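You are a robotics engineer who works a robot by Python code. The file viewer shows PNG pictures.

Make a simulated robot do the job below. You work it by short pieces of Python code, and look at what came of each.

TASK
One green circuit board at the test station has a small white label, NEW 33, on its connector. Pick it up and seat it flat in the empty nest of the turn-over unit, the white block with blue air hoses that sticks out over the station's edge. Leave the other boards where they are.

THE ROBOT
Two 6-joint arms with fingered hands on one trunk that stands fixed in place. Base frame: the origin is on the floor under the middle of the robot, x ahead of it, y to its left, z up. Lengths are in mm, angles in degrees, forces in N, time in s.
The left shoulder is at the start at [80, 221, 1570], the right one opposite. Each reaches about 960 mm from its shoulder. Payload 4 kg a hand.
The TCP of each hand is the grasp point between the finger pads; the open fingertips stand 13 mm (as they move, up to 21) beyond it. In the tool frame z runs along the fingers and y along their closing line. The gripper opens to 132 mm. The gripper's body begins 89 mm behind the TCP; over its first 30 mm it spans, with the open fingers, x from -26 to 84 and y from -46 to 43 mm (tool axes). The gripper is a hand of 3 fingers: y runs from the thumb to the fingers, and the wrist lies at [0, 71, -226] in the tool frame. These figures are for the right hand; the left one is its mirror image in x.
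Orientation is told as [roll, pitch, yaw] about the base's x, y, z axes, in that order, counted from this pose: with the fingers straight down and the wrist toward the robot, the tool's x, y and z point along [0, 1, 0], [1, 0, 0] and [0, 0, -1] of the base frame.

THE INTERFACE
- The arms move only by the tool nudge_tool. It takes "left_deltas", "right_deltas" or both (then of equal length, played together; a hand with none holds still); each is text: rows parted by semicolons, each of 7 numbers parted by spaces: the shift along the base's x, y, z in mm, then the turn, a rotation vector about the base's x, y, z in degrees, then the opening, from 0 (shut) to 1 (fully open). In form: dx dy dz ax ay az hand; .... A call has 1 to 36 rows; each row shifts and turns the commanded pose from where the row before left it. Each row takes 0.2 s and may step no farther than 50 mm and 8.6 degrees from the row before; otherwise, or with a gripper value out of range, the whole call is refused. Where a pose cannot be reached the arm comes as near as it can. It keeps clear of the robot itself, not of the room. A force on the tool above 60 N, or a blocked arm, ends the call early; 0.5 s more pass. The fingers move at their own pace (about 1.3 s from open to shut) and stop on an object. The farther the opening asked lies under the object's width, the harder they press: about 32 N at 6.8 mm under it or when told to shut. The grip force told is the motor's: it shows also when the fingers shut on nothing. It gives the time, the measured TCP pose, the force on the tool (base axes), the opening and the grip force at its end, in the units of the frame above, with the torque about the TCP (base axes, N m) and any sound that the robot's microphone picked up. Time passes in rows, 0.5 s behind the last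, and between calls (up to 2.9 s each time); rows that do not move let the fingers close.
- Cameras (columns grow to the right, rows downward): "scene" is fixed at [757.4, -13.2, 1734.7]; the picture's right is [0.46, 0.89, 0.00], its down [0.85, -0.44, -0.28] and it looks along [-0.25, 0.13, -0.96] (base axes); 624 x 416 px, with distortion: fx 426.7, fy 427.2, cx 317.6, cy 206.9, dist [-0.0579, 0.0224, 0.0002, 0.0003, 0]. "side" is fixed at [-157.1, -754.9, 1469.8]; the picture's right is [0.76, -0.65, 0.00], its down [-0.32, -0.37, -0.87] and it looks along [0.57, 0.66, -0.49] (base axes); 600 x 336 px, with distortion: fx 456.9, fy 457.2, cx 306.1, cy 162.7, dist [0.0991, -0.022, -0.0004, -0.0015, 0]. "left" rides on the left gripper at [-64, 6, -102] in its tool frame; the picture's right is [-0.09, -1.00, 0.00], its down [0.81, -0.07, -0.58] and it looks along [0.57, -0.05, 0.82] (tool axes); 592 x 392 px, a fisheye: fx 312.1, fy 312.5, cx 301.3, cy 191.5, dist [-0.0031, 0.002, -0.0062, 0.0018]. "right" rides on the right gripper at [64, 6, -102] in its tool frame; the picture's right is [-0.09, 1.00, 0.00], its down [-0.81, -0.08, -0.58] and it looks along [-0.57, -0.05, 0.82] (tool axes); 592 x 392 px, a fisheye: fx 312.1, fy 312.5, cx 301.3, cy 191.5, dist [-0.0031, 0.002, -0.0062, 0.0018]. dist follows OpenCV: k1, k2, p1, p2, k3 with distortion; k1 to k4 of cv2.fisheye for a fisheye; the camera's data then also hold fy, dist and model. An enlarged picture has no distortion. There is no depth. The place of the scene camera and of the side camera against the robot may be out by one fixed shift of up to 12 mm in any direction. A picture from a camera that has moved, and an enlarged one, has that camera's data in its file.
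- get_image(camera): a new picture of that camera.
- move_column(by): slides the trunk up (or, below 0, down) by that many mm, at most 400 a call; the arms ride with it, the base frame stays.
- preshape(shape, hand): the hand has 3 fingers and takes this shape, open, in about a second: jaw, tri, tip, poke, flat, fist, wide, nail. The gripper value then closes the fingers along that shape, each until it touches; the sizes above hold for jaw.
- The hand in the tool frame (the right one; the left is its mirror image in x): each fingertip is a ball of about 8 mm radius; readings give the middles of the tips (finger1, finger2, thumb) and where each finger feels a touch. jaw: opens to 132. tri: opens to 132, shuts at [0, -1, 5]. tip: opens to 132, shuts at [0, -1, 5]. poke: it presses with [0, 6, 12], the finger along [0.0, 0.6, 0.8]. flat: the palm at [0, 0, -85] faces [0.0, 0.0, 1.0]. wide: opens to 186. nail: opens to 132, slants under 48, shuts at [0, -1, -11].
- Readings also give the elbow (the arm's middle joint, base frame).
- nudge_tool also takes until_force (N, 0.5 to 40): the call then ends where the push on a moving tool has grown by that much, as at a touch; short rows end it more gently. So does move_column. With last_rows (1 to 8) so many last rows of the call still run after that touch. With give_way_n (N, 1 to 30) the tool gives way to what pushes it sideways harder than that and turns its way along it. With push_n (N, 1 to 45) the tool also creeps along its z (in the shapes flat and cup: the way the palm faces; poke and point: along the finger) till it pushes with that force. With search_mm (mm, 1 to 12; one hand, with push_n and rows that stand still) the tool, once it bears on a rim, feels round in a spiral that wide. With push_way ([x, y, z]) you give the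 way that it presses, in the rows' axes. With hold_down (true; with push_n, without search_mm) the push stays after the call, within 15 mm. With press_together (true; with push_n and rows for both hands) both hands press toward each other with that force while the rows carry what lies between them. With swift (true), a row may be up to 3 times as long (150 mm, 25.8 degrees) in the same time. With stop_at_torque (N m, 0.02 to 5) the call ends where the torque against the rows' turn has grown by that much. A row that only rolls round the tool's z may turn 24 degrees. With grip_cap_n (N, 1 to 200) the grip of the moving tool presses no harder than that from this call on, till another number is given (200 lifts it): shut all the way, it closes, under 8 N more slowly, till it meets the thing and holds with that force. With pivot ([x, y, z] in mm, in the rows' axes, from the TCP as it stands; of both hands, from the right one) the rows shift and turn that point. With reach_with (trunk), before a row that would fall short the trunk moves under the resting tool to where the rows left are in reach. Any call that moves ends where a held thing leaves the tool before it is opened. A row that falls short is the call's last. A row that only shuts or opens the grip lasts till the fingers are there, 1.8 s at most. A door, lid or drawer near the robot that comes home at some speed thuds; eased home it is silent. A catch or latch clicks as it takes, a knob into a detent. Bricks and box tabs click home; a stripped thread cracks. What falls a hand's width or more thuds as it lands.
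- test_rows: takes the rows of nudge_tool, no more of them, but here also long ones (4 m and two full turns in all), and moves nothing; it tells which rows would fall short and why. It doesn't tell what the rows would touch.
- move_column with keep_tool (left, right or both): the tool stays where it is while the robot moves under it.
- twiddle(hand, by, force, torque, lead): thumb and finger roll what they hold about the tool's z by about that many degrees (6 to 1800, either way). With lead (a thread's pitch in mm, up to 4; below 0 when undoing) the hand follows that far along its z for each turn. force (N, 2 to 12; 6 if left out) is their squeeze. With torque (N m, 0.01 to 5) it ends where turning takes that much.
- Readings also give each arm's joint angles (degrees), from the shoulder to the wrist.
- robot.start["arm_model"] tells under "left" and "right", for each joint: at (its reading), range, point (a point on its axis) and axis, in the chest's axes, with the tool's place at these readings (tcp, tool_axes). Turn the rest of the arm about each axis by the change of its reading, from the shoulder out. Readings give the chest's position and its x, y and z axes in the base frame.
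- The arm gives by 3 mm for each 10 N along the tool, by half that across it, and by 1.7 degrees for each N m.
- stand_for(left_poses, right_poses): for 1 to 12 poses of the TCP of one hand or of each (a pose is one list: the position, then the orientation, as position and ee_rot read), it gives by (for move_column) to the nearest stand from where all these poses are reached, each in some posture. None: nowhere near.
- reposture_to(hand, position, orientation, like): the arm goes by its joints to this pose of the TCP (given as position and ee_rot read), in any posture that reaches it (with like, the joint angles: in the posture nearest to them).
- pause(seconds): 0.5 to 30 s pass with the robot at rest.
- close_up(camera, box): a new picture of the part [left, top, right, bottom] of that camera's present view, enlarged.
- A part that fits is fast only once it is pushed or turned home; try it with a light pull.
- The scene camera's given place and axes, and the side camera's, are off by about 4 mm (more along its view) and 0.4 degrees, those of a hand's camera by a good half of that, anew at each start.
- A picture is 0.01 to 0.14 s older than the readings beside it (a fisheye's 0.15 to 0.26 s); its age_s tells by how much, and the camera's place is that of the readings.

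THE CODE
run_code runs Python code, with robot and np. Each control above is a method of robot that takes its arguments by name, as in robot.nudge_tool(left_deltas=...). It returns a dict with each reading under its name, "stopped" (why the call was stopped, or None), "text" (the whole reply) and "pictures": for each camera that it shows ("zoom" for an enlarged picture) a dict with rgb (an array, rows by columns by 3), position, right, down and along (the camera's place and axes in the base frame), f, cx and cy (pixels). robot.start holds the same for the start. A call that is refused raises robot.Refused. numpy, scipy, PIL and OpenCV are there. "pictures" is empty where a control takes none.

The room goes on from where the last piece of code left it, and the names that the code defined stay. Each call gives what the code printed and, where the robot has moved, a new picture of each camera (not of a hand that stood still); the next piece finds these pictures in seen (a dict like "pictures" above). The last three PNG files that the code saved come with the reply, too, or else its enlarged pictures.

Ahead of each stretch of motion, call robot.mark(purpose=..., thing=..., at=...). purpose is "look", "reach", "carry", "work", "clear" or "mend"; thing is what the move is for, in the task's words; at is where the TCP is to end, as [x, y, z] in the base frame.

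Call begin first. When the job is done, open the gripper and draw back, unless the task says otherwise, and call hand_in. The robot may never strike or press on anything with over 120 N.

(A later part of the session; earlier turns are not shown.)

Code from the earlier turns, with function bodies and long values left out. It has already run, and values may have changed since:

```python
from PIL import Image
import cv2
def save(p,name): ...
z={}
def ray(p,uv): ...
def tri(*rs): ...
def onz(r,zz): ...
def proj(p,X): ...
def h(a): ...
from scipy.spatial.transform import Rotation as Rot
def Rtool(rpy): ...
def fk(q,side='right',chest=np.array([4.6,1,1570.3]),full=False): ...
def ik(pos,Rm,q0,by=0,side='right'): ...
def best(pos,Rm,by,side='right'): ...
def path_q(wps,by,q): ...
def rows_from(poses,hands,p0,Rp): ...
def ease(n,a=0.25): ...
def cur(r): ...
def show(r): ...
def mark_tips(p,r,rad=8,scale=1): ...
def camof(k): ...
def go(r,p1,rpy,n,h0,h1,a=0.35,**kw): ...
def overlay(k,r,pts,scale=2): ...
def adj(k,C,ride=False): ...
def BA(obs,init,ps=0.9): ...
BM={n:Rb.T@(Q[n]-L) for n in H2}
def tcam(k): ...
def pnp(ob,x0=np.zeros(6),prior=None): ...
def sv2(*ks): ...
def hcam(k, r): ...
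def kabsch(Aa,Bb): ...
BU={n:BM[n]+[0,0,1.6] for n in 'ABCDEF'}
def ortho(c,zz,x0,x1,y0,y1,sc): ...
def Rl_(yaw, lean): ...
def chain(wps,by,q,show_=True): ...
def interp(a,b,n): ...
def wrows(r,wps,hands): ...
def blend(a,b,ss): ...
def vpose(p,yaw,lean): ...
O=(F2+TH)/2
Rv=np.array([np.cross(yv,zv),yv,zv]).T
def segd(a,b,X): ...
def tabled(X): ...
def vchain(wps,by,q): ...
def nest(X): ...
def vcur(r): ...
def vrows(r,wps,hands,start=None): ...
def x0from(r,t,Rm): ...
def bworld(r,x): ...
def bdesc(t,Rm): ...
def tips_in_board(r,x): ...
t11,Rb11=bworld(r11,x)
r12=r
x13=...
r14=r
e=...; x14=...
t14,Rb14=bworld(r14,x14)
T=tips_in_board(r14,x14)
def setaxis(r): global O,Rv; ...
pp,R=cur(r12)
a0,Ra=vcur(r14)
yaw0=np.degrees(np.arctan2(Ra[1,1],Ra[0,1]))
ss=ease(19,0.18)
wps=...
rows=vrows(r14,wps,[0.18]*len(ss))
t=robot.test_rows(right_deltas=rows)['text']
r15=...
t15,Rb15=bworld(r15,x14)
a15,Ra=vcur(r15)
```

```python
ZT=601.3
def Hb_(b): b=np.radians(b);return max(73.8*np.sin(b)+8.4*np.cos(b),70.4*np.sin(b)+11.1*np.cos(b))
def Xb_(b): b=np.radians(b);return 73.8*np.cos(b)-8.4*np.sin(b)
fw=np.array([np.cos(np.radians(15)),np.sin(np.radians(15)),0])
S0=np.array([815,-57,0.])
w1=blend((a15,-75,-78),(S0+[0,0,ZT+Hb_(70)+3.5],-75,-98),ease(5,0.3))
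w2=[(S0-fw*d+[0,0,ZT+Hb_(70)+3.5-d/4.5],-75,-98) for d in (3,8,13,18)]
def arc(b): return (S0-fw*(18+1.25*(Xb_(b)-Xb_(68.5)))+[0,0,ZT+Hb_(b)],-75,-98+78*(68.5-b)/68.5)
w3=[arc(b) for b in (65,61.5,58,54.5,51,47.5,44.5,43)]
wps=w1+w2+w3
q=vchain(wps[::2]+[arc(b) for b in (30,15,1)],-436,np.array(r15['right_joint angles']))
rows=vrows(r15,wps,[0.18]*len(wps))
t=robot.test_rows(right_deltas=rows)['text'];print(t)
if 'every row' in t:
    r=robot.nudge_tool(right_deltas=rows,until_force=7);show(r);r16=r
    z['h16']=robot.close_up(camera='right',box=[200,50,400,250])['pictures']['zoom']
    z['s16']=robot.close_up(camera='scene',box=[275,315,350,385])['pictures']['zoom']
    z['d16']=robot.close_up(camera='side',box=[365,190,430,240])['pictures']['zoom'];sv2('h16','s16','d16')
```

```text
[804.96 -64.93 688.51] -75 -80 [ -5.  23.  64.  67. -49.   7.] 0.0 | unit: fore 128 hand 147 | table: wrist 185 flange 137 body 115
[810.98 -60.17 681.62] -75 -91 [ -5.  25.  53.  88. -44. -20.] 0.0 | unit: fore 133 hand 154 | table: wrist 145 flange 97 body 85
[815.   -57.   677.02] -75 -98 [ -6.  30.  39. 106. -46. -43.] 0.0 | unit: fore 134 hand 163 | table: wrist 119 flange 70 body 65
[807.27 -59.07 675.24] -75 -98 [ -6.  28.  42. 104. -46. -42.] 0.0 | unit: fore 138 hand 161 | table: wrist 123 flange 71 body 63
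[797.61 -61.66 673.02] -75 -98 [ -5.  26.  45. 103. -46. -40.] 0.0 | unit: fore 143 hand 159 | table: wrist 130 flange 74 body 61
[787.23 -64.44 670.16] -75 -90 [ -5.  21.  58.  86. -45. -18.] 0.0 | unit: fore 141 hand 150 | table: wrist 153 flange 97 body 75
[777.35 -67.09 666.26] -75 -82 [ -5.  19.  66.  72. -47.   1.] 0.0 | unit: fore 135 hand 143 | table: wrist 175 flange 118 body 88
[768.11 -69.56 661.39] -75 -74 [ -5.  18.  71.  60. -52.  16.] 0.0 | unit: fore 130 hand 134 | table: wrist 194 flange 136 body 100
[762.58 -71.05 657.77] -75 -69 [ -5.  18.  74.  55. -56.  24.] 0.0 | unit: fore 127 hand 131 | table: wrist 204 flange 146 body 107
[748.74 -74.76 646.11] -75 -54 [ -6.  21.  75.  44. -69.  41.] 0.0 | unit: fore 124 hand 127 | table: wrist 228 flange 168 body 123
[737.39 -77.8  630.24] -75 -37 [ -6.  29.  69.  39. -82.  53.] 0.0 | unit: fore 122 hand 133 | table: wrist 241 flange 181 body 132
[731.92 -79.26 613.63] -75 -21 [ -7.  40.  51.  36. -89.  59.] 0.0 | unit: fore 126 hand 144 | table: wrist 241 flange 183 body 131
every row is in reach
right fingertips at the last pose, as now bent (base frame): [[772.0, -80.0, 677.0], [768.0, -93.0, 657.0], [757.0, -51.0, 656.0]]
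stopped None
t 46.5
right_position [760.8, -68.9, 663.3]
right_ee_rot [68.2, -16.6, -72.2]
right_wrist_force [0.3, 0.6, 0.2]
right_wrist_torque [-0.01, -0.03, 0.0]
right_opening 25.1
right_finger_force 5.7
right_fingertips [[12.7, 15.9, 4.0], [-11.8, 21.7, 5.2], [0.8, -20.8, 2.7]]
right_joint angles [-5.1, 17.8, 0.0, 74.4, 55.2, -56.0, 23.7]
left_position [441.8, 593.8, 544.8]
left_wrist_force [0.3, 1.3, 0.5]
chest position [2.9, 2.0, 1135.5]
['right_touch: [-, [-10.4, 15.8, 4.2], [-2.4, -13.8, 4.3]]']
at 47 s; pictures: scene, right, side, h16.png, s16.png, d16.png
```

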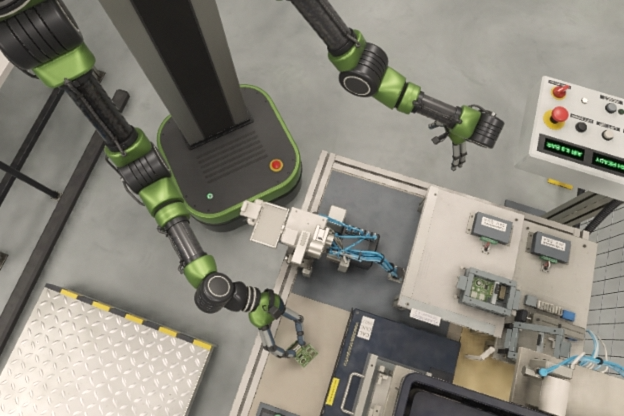

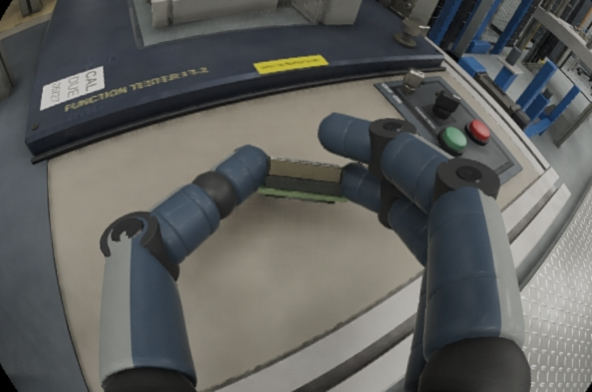

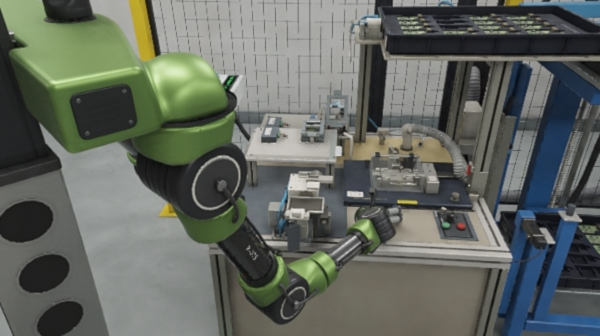

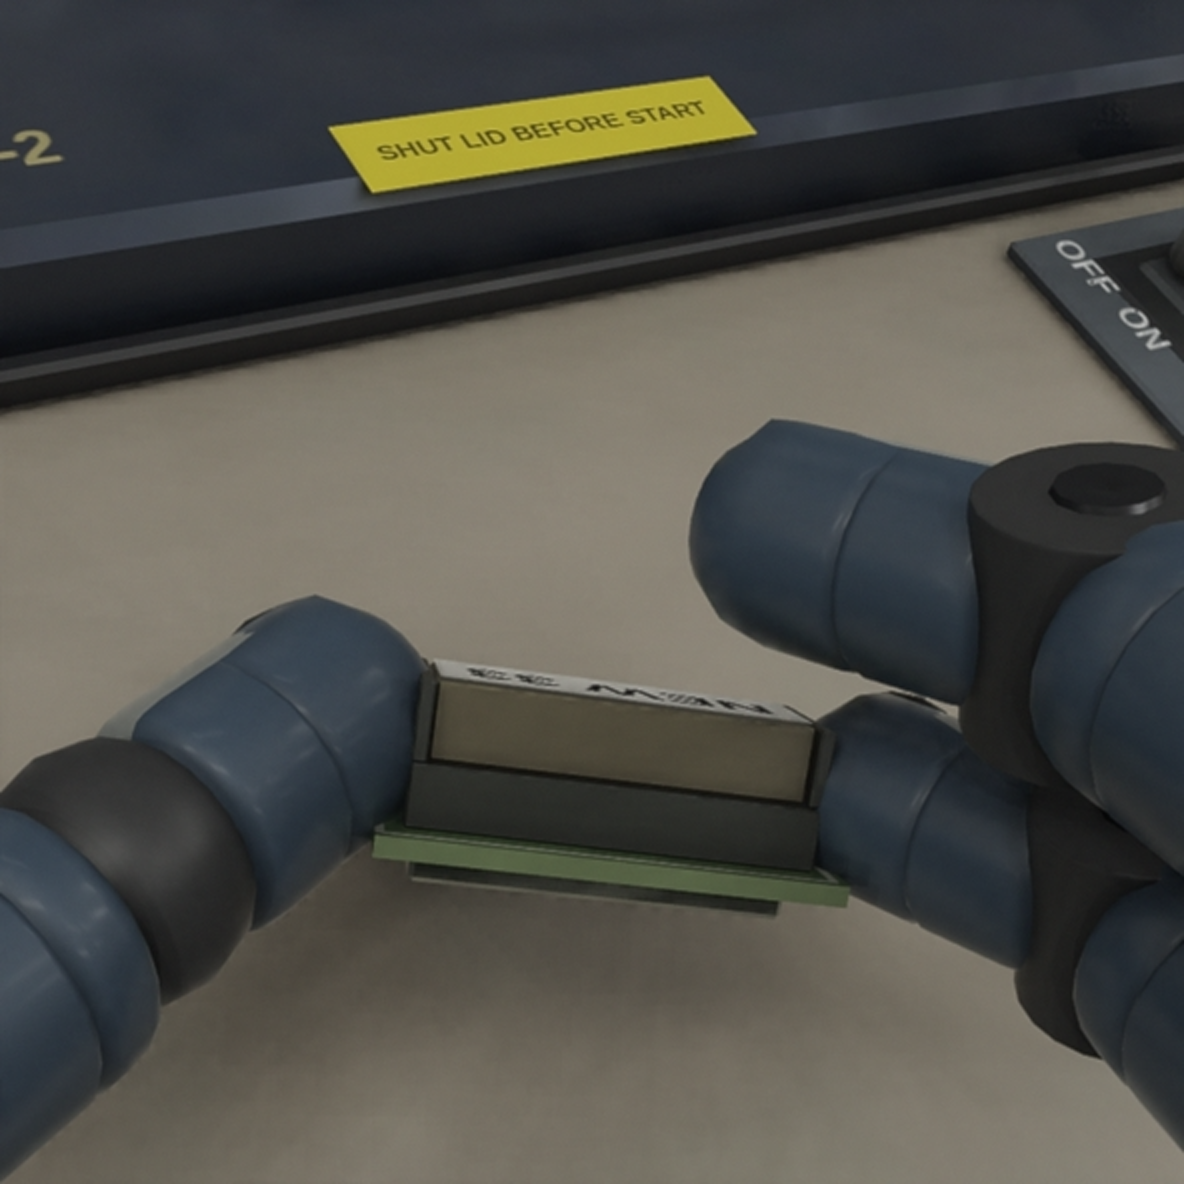

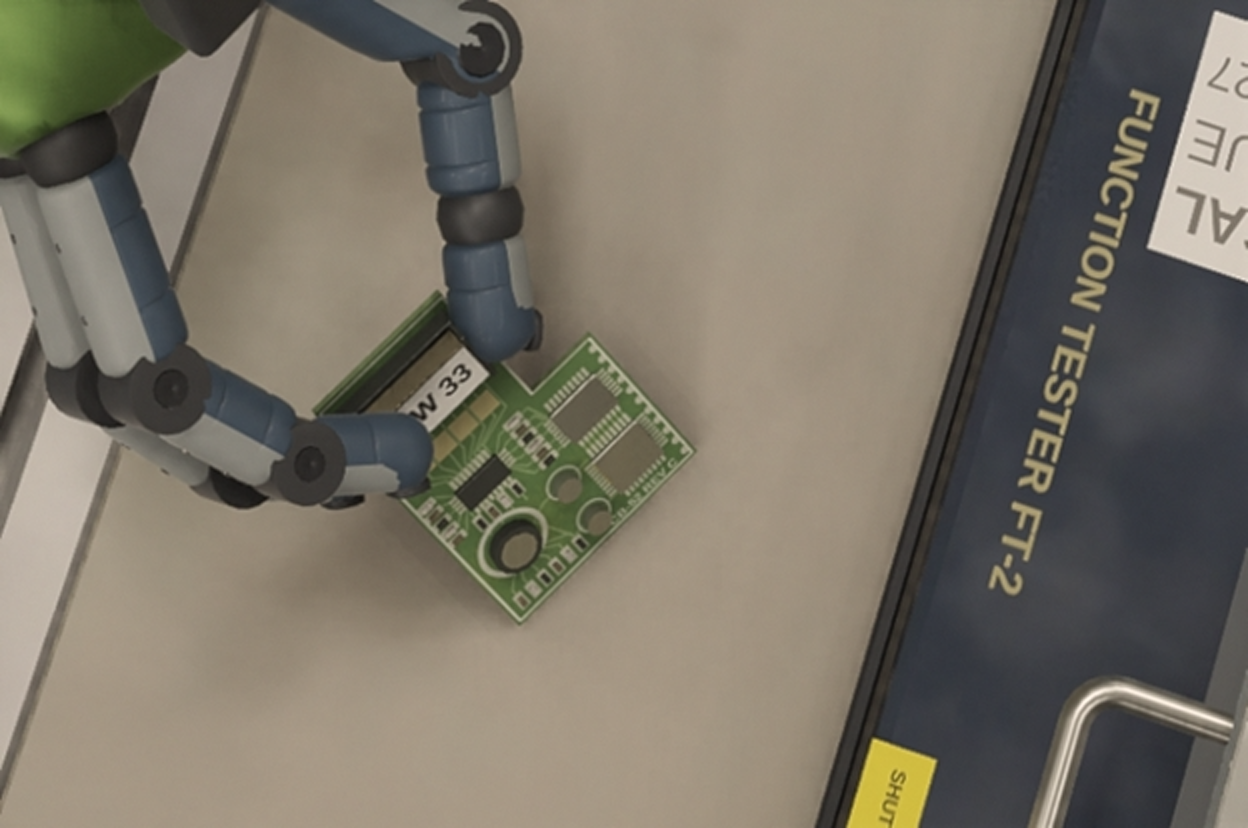

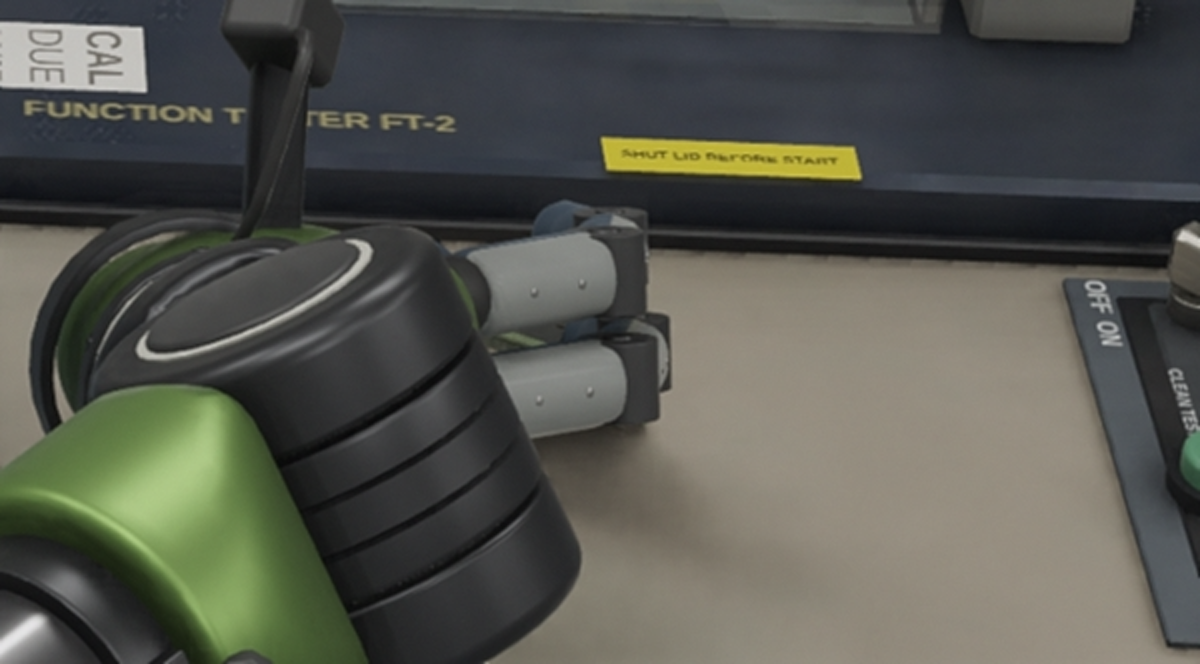

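```python
ax=Rv[:,1]
def pivoted(x,ang):
    Rr=Rot.from_rotvec(ax*np.radians(ang));return np.r_[O+Rr.apply(x[:3]-O),np.degrees((Rr*Rot.from_rotvec(np.radians(x[3:]))).as_rotvec())]
ob=[('h16',n,h(uv)) for n,uv in {'A':(375,839),'Au':(374,858),'B':(849,886),'Bu':(847,906),'cap1':(423,671),'cap2':(834,730),'l1':(441,679),'l2':(811,722),'l4':(434,660),'l3':(785,706)}.items()]
res=[pnp(ob,x0=pivoted(x14,a)) for a in (-55,55)];x16,e=min(res,key=lambda v:v[1]);print(e)
bdesc(*bworld(r16,x16));T=tips_in_board(r16,x16);print(T)
mid=(T[1]+T[2])/2
if abs(mid[1])<3 and mid[2]>3:
    bs=43-(43-12)*ease(12,0.2)
    wps=[(arc(b)[0],-75,arc(43)[2]+(-22-arc(43)[2])*(43-b)/31) for b in bs]
    rows=vrows(r16,wps,[0.18]*len(wps),start=vpose(*arc(43)))
    r=robot.nudge_tool(right_deltas=rows,until_force=7);show(r);r17=r
    z['h17']=robot.close_up(camera='right',box=[185,0,405,220])['pictures']['zoom']
    z['s17']=robot.close_up(camera='scene',box=[270,315,345,385])['pictures']['zoom']
    z['d17']=robot.close_up(camera='side',box=[360,195,420,240])['pictures']['zoom'];sv2('h17','s17','d17')
```

```text
2.145441721081113
board [767.27 -70.45 660.33] yaw -164.24 pitch 45.02 roll 0.11
[array([  8.78,  10.14, -14.43]), array([21.19,  0.92,  5.48]), array([-23.2 ,   0.35,   4.84])]
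stopped None
t 49.6
right_position [738.4, -74.6, 632.4]
right_ee_rot [20.4, -9.2, -60.8]
right_wrist_force [-0.3, 0.7, -0.6]
right_wrist_torque [0.0, -0.02, -0.02]
right_opening 22.8
right_finger_force 0.6
right_fingertips [[12.2, 18.6, 5.5], [-11.9, 20.1, 5.5], [-0.1, -21.4, 4.6]]
right_joint angles [-7.1, 38.7, 0.0, 55.4, 35.7, -90.2, 60.3]
left_position [441.8, 593.8, 544.7]
left_wrist_force [0.8, 0.8, 0.5]
chest position [3.4, 2.1, 1135.5]
['right_touch: [-, [-9.6, 14.3, 5.1], [-1.4, -15.4, 5.3]]']
at 50 s; pictures: scene, right, side, h17.png, s17.png, d17.png
```

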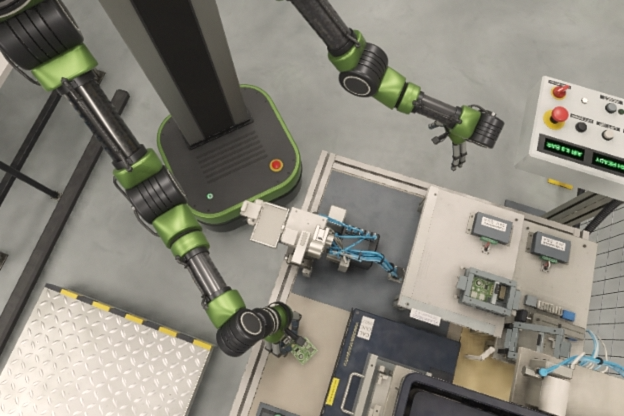

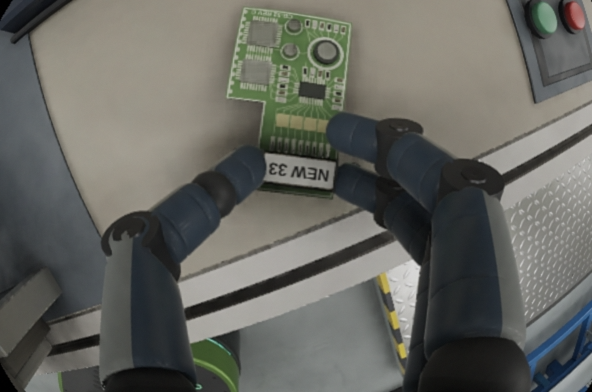

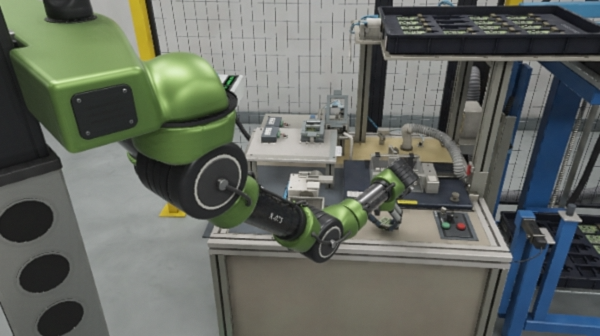

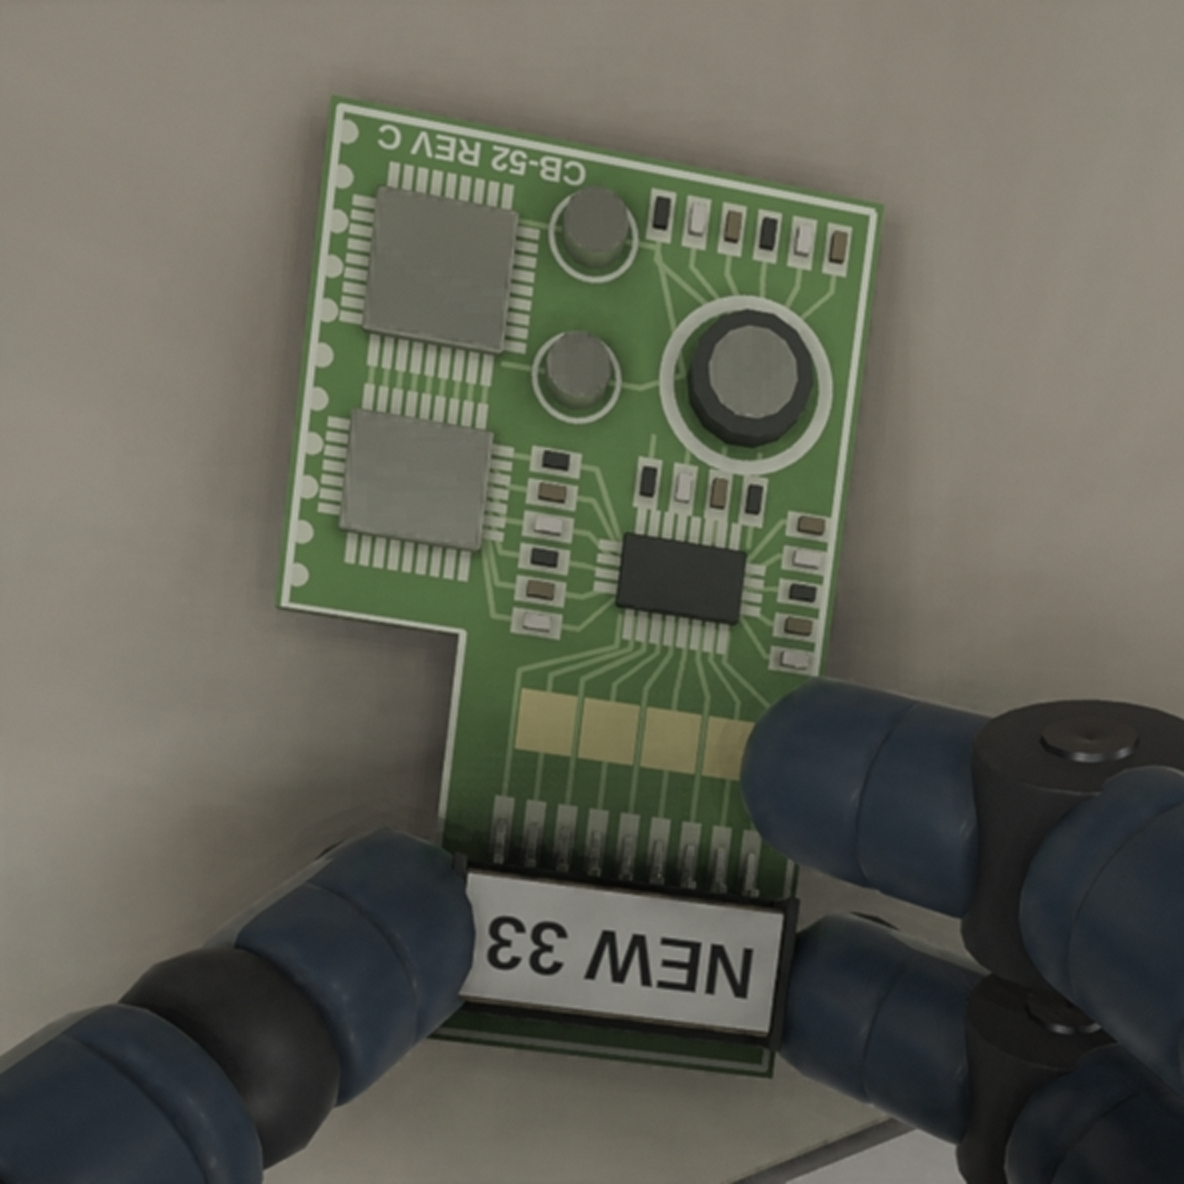

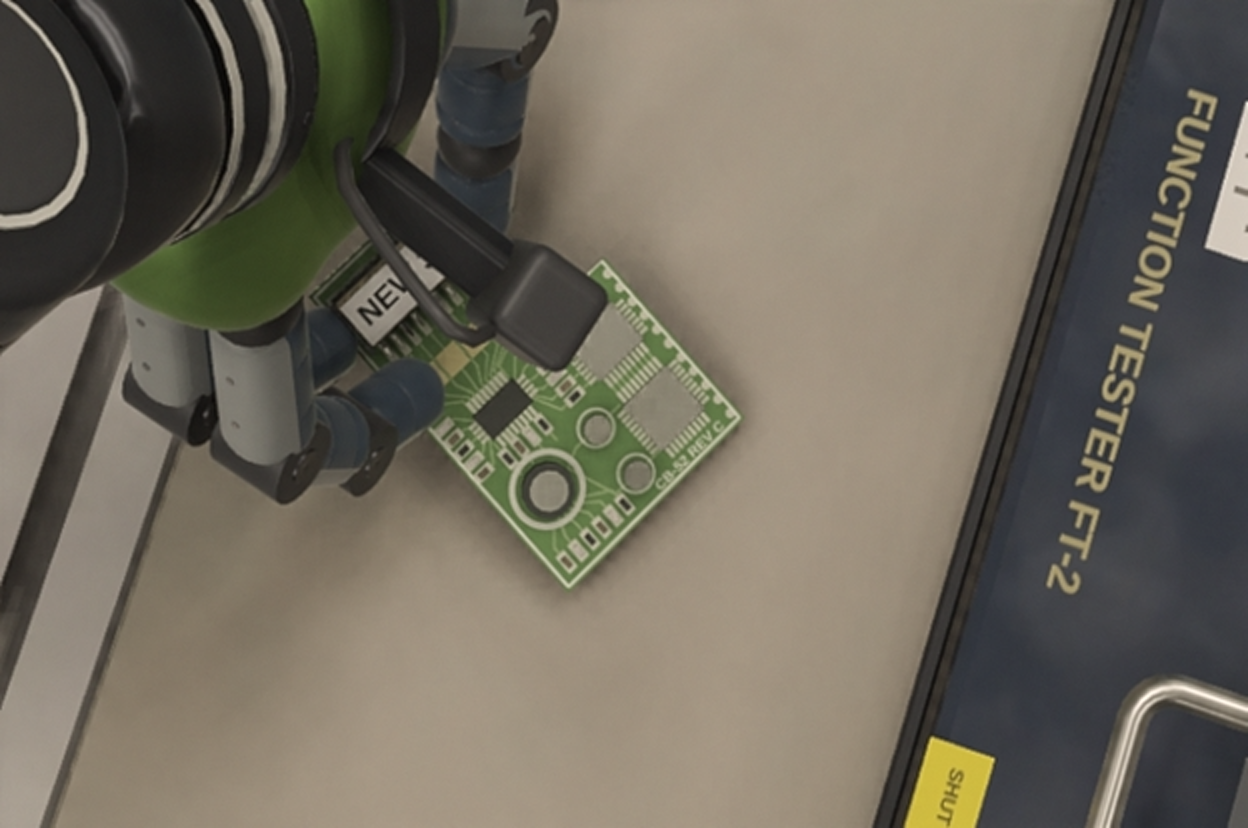

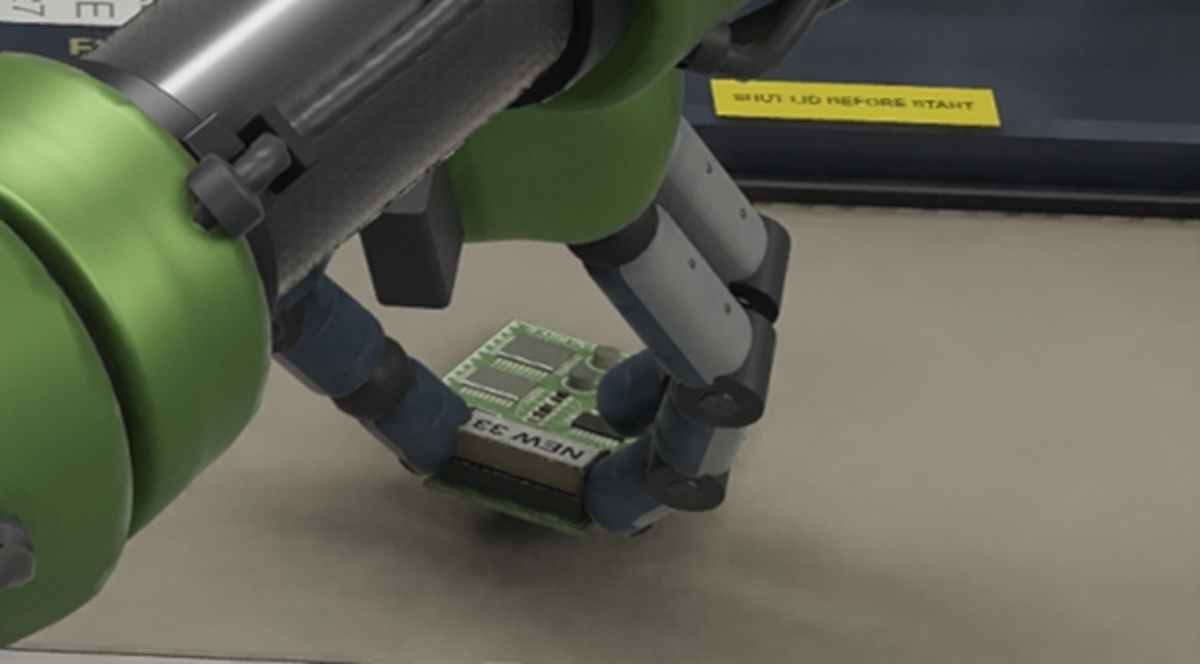

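```python
print(r17['text'])
ob=[('h17',n,h(uv)) for n,uv in {'B':(773,1077),'C':(884,204),'D':(332,95),'E':(276,609),'F':(457,638),'l2':(769,1033),'l3':(783,912),'l4':(467,872)}.items()]
res=[pnp(ob,x0=pivoted(x16,a)) for a in (-75,75)];x17,e=min(res,key=lambda v:v[1]);print(e)
t17,Rb17=bworld(r17,x17);bdesc(t17,Rb17);T=tips_in_board(r17,x17);print(T)
for n in ['Cu','Du','s3','s4','s1','s2']: print(n,t17+Rb17@(BM[n] if n in BM else BU[n]))
print(vcur(r17))
```

```text
t: 49.6
left_position: [441.8, 593.8, 544.7]
left_ee_rot: [-0.1, 0.1, 0.1]
left_wrist_force: [0.8, 0.8, 0.5]
left_wrist_torque: [-0.01, 0.04, 0.04]
left_opening: 131.9
left_finger_force: 0.1
left_shape: jaw
left_fingertips: [[-12.0, 74.2, 5.2], [12.2, 74.4, 4.5], [-0.9, -74.8, 4.3]]
left_joint angles: [40.8, 32.0, 0.0, 53.6, -27.6, -115.1, -46.1]
left_elbow: [253.6, 373.6, 835.9]
right_position: [738.4, -74.6, 632.4]
right_ee_rot: [20.4, -9.2, -60.8]
right_wrist_force: [-0.3, 0.7, -0.6]
right_wrist_torque: [0.0, -0.02, -0.02]
right_opening: 22.8
right_finger_force: 0.6
right_shape: tip
right_fingertips: [[12.2, 18.6, 5.5], [-11.9, 20.1, 5.5], [-0.1, -21.4, 4.6]]
right_touch: [-, [-9.6, 14.3, 5.1], [-1.4, -15.4, 5.3]]
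right_joint angles: [-7.1, 38.7, 0.0, 55.4, 35.7, -90.2, 60.3]
right_elbow: [340.3, -189.3, 866.0]
right joints allow a turn about the tool's z of: [100.0, -240.0]
trunk travel left (down, up): [-388.0, 452.0]
chest position: [3.4, 2.1, 1135.5]
chest axes: [[1.0, 0.0, -0.0031], [0.0, 1.0, -0.0012], [0.0031, 0.0012, 1.0]]
1.4219498701799012
board [737.11 -75.35 631.71] yaw -164.6 pitch 10.75 roll 2.81
[array([ 14.7 , -17.98,  -5.51]), array([22.22,  1.41,  6.76]), array([-20.92,   0.62,   6.23])]
Cu [809.34 -73.9  606.26]
Du [795.08 -24.56 603.88]
s3 [804.06 -72.2  603.83]
s4 [796.4  -45.13 602.85]
s1 [727.1  -63.83 616.8 ]
s2 [734.3  -91.52 617.4 ]
(array([735.76, -77.62, 626.92]), array([[ 0.9 ,  0.26,  0.36],
       [ 0.24, -0.97,  0.09],
       [ 0.38,  0.  , -0.93]]))
at 50 s; pictures: none, as the robot has not moved
```

```python
robot.mark(purpose='carry',thing='green circuit board NEW 33',at=[466,22,795])
r=robot.nudge_tool(right_deltas='0 0 0 0 0 0 0.12; 0 0 0 0 0 0 0.12; 0 0 0 0 0 0 0.12',grip_cap_n=7);show(r)
if r['right_finger_force']>5:
    r=robot.nudge_tool(right_deltas='0 0 2 0 0 0 0.12; 0 0 5 0 0 0 0.12; 0 0 6 0 0 0 0.12; 0 0 4 0 0 0 0.12');show(r)
r18=r
z['h18']=robot.close_up(camera='right',box=[185,0,405,220])['pictures']['zoom']
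z['d18']=robot.close_up(camera='side',box=[365,200,410,232])['pictures']['zoom'];sv2('h18','d18')
```

```text
stopped None
t 50.4
right_position [738.6, -74.6, 632.4]
right_ee_rot [20.4, -9.2, -60.8]
right_wrist_force [0.4, -1.4, -1.2]
right_wrist_torque [-0.03, -0.02, 0.0]
right_opening 21.7
right_finger_force 7.0
right_fingertips [[11.8, 14.7, 3.3], [-12.3, 20.6, 5.6], [0.3, -17.5, 3.0]]
right_joint angles [-7.1, 38.7, 0.0, 55.4, 35.7, -90.2, 60.3]
left_position [441.9, 593.8, 544.7]
left_wrist_force [-0.8, 0.6, 1.0]
chest position [3.4, 2.1, 1135.5]
['right_touch: [-, [-9.7, 15.4, 5.0], [-0.1, -15.4, 3.6]]']
stopped None
t 51.7
right_position [737.5, -75.1, 648.6]
right_ee_rot [20.4, -9.2, -60.8]
right_wrist_force [0.9, -0.7, -0.6]
right_wrist_torque [0.01, 0.01, 0.01]
right_opening 21.2
right_finger_force 6.6
right_fingertips [[11.8, 13.9, 2.7], [-12.3, 20.6, 5.6], [0.3, -17.5, 3.0]]
right_joint angles [-7.0, 38.8, 0.0, 58.1, 35.8, -92.4, 61.8]
left_position [441.8, 593.8, 544.7]
left_wrist_force [0.1, -0.6, 0.9]
chest position [3.4, 2.1, 1135.5]
['right_touch: [-, [-9.9, 15.4, 5.2], [-1.3, -15.1, 3.8]]']
at 52 s; pictures: scene, right, side, h18.png, d18.png
```

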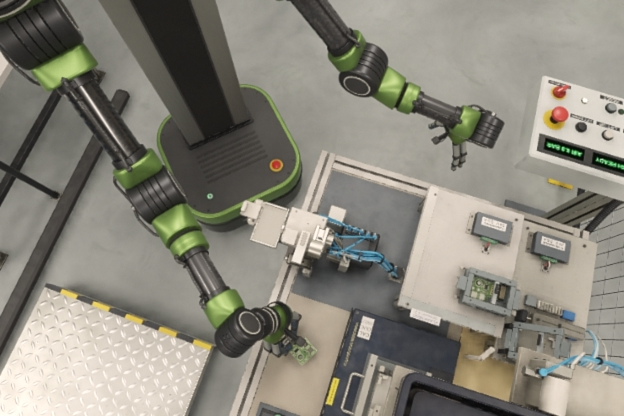

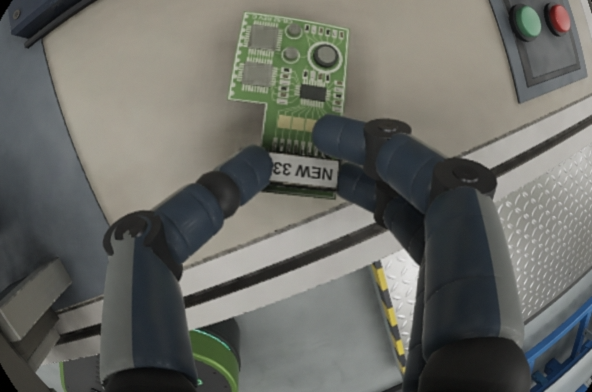

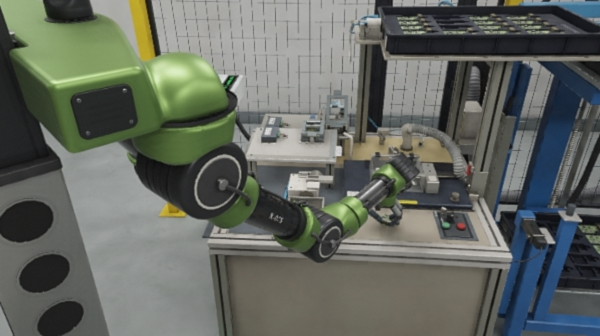

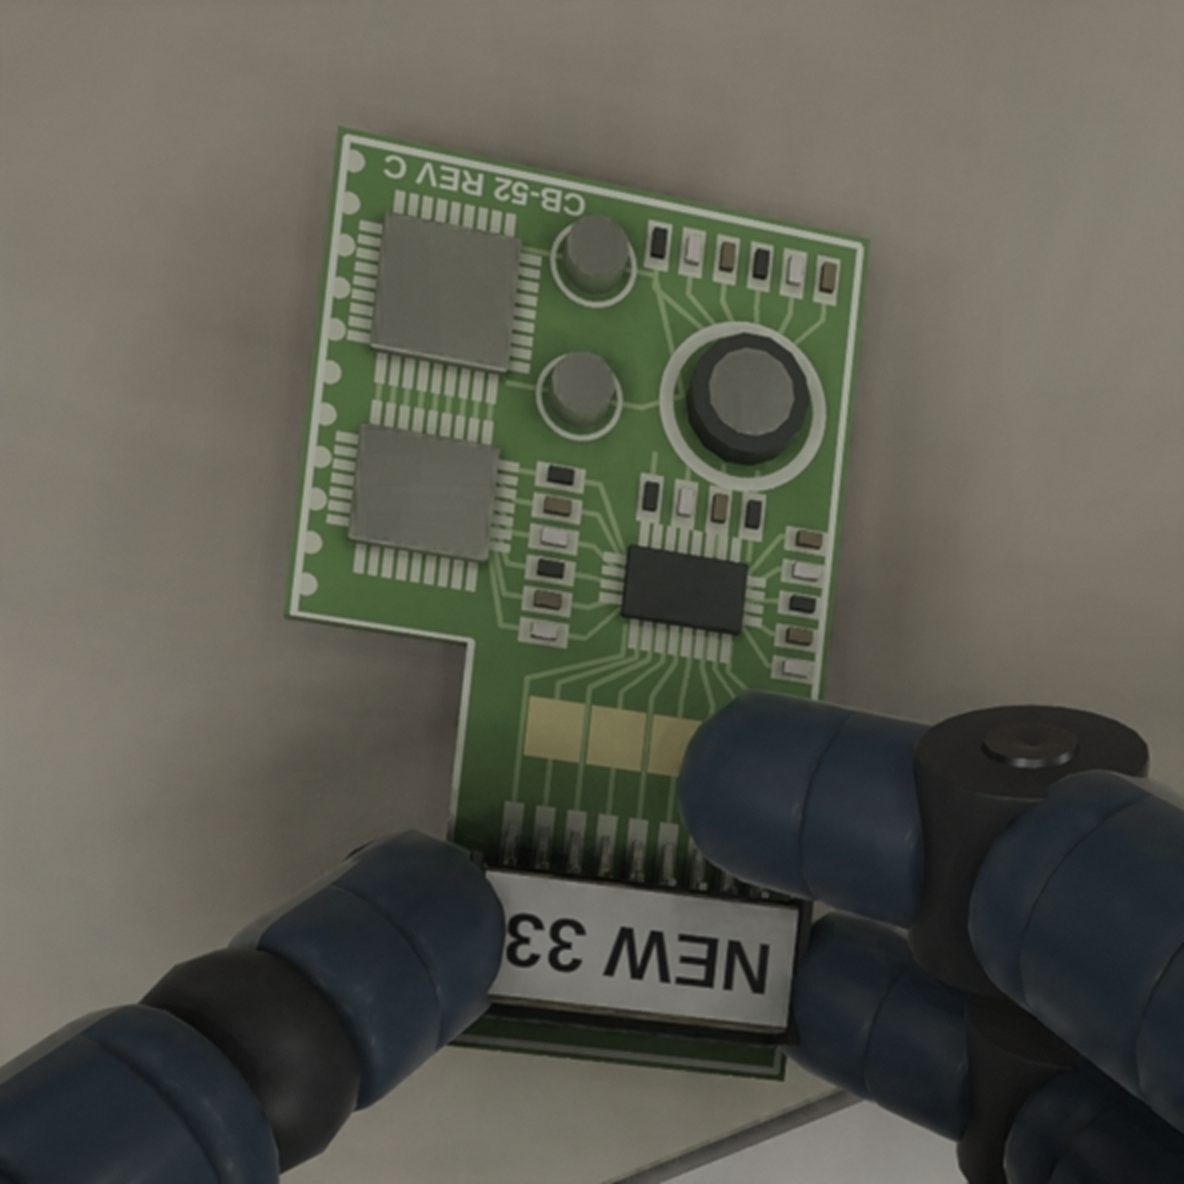

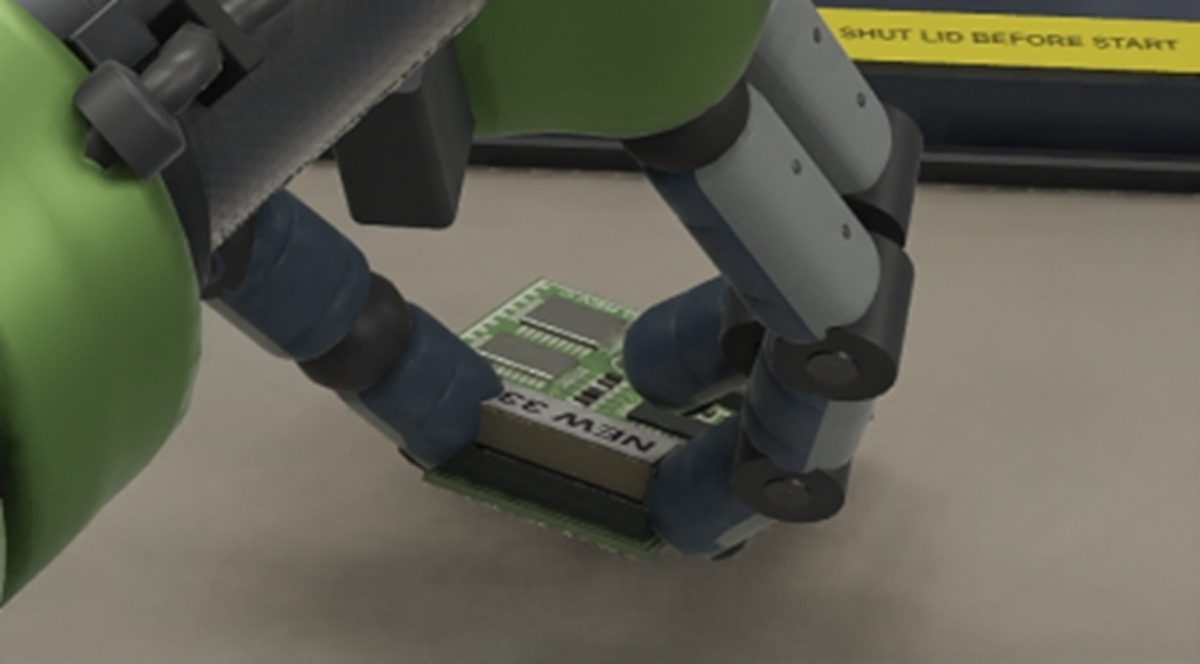

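```python
ob=[('h18',n,h(uv)) for n,uv in {'B':(784,1080),'C':(870,240),'D':(339,126),'E':(285,619),'F':(466,646),'l2':(787,1026),'l3':(799,908)}.items()]
x18,e=pnp(ob,x0=x17);print(e)
t18,Rb18=bworld(r18,x18);bdesc(t18,Rb18);print(tips_in_board(r18,x18))
Rm=Rot.from_rotvec(np.radians(x18[3:])).as_matrix()
print('touch',[Rm.T@(np.array(t)-x18[:3]) for t in ([-9.9,15.4,5.2],[-1.3,-15.1,3.8])])
z['d18b']=robot.close_up(camera='side',box=[376,211,400,227])['pictures']['zoom']
z['h18b']=robot.close_up(camera='right',box=[225,130,365,215])['pictures']['zoom']
sv2('d18b','h18b')
r_=robot.get_image(camera='right');print(r_['text'][-300:])
```

```text
2.051898039501282
board [737.17 -77.28 647.83] yaw -164.16 pitch 14.7 roll 0.15
[array([  8.35, -14.03,  -8.36]), array([21.46,  1.88,  6.09]), array([-18.71,   0.44,   4.93])]
touch [array([15.79,  1.18,  5.51]), array([-15.92,   0.78,   5.96])]
taken
at 52 s; pictures: d18b.png, h18b.png
```

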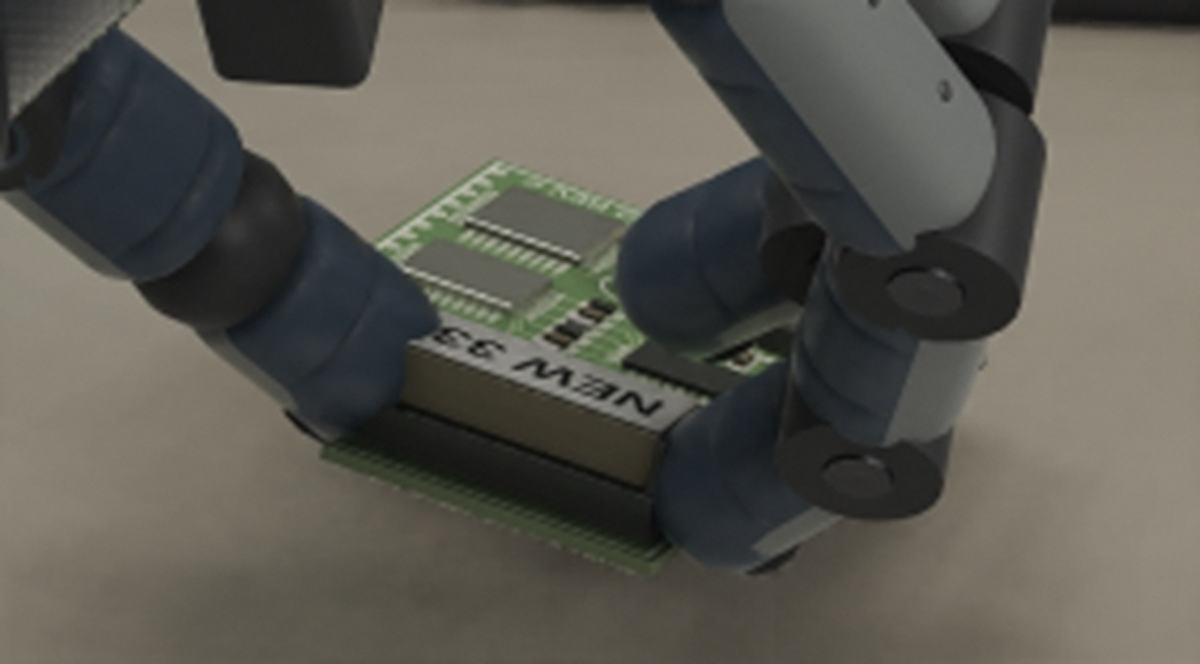

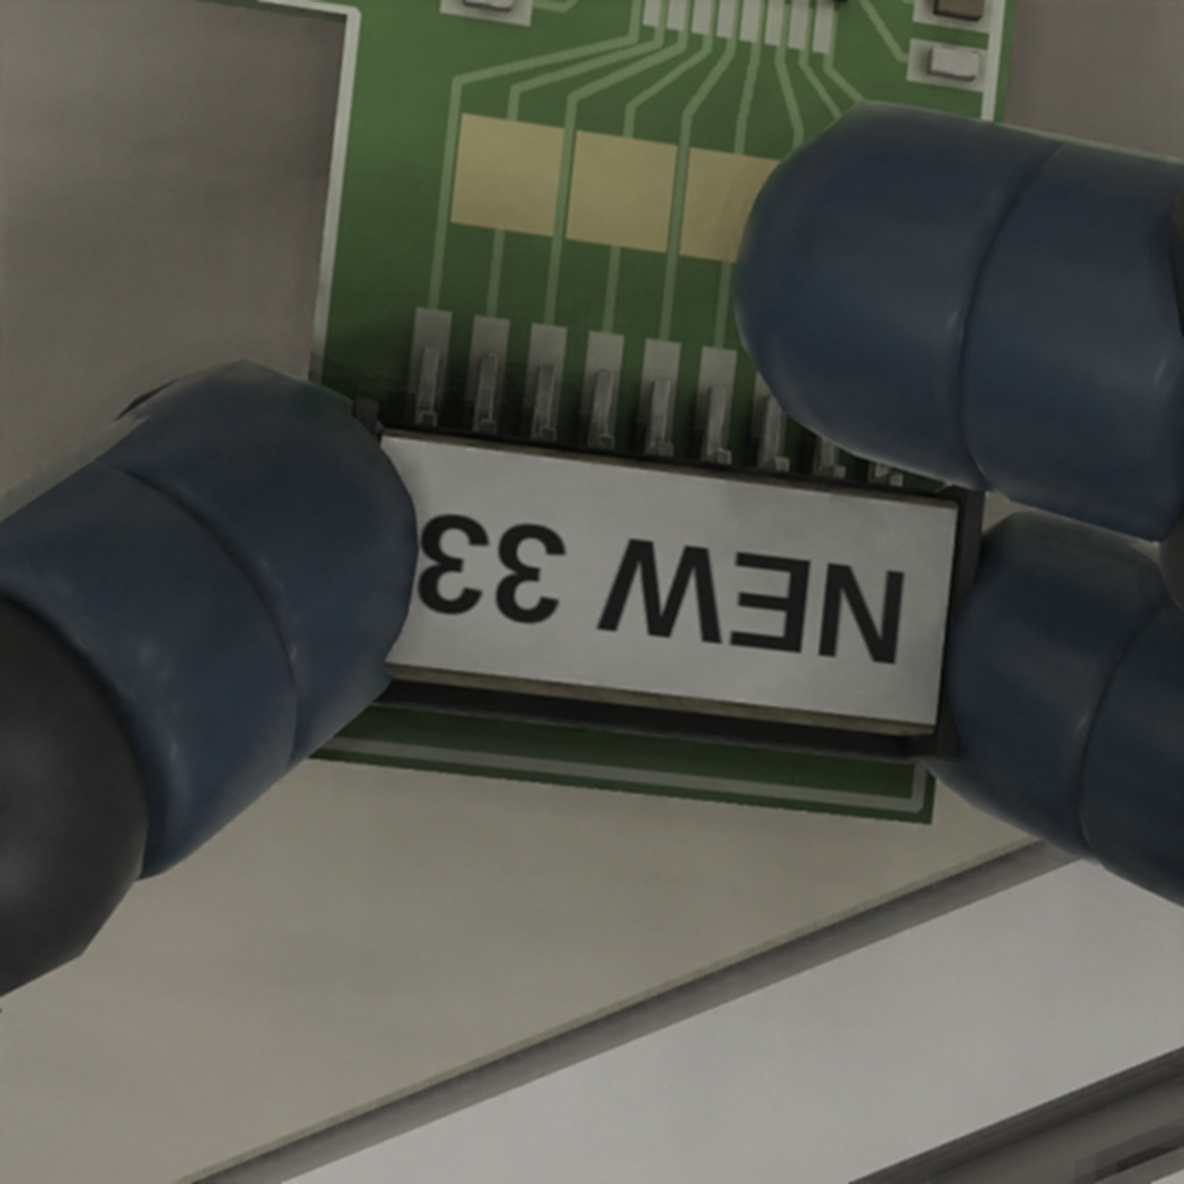

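```python
r=robot.pause(seconds=3);show(r);r19=r
z['h19']=robot.close_up(camera='right',box=[185,0,405,220])['pictures']['zoom']
a,b=z['h18']['rgb'].astype(float),z['h19']['rgb'].astype(float)
Image.fromarray(cv2.resize(np.dstack([a.mean(2),b.mean(2),b.mean(2)]).clip(0,255).astype('u1'),None,fx=2,fy=2,interpolation=cv2.INTER_CUBIC)).save('diff.png')
```

```text
stopped None
t 54.7
right_position [737.5, -75.1, 648.6]
right_ee_rot [20.4, -9.2, -60.8]
right_wrist_force [0.1, -0.2, 0.8]
right_wrist_torque [-0.01, 0.0, -0.01]
right_opening 21.2
right_finger_force 6.9
right_fingertips [[11.8, 13.9, 2.7], [-11.0, 19.7, 5.8], [0.3, -17.5, 3.0]]
right_joint angles [-7.0, 38.8, 0.0, 58.2, 35.8, -92.5, 61.9]
left_position [441.8, 593.8, 544.7]
left_wrist_force [-0.3, 0.3, 0.1]
chest position [3.4, 2.1, 1135.5]
['right_touch: [-, [-10.6, 15.6, 5.1], [-0.7, -14.8, 3.2]]']
at 55 s; pictures: scene, side, diff.png
```

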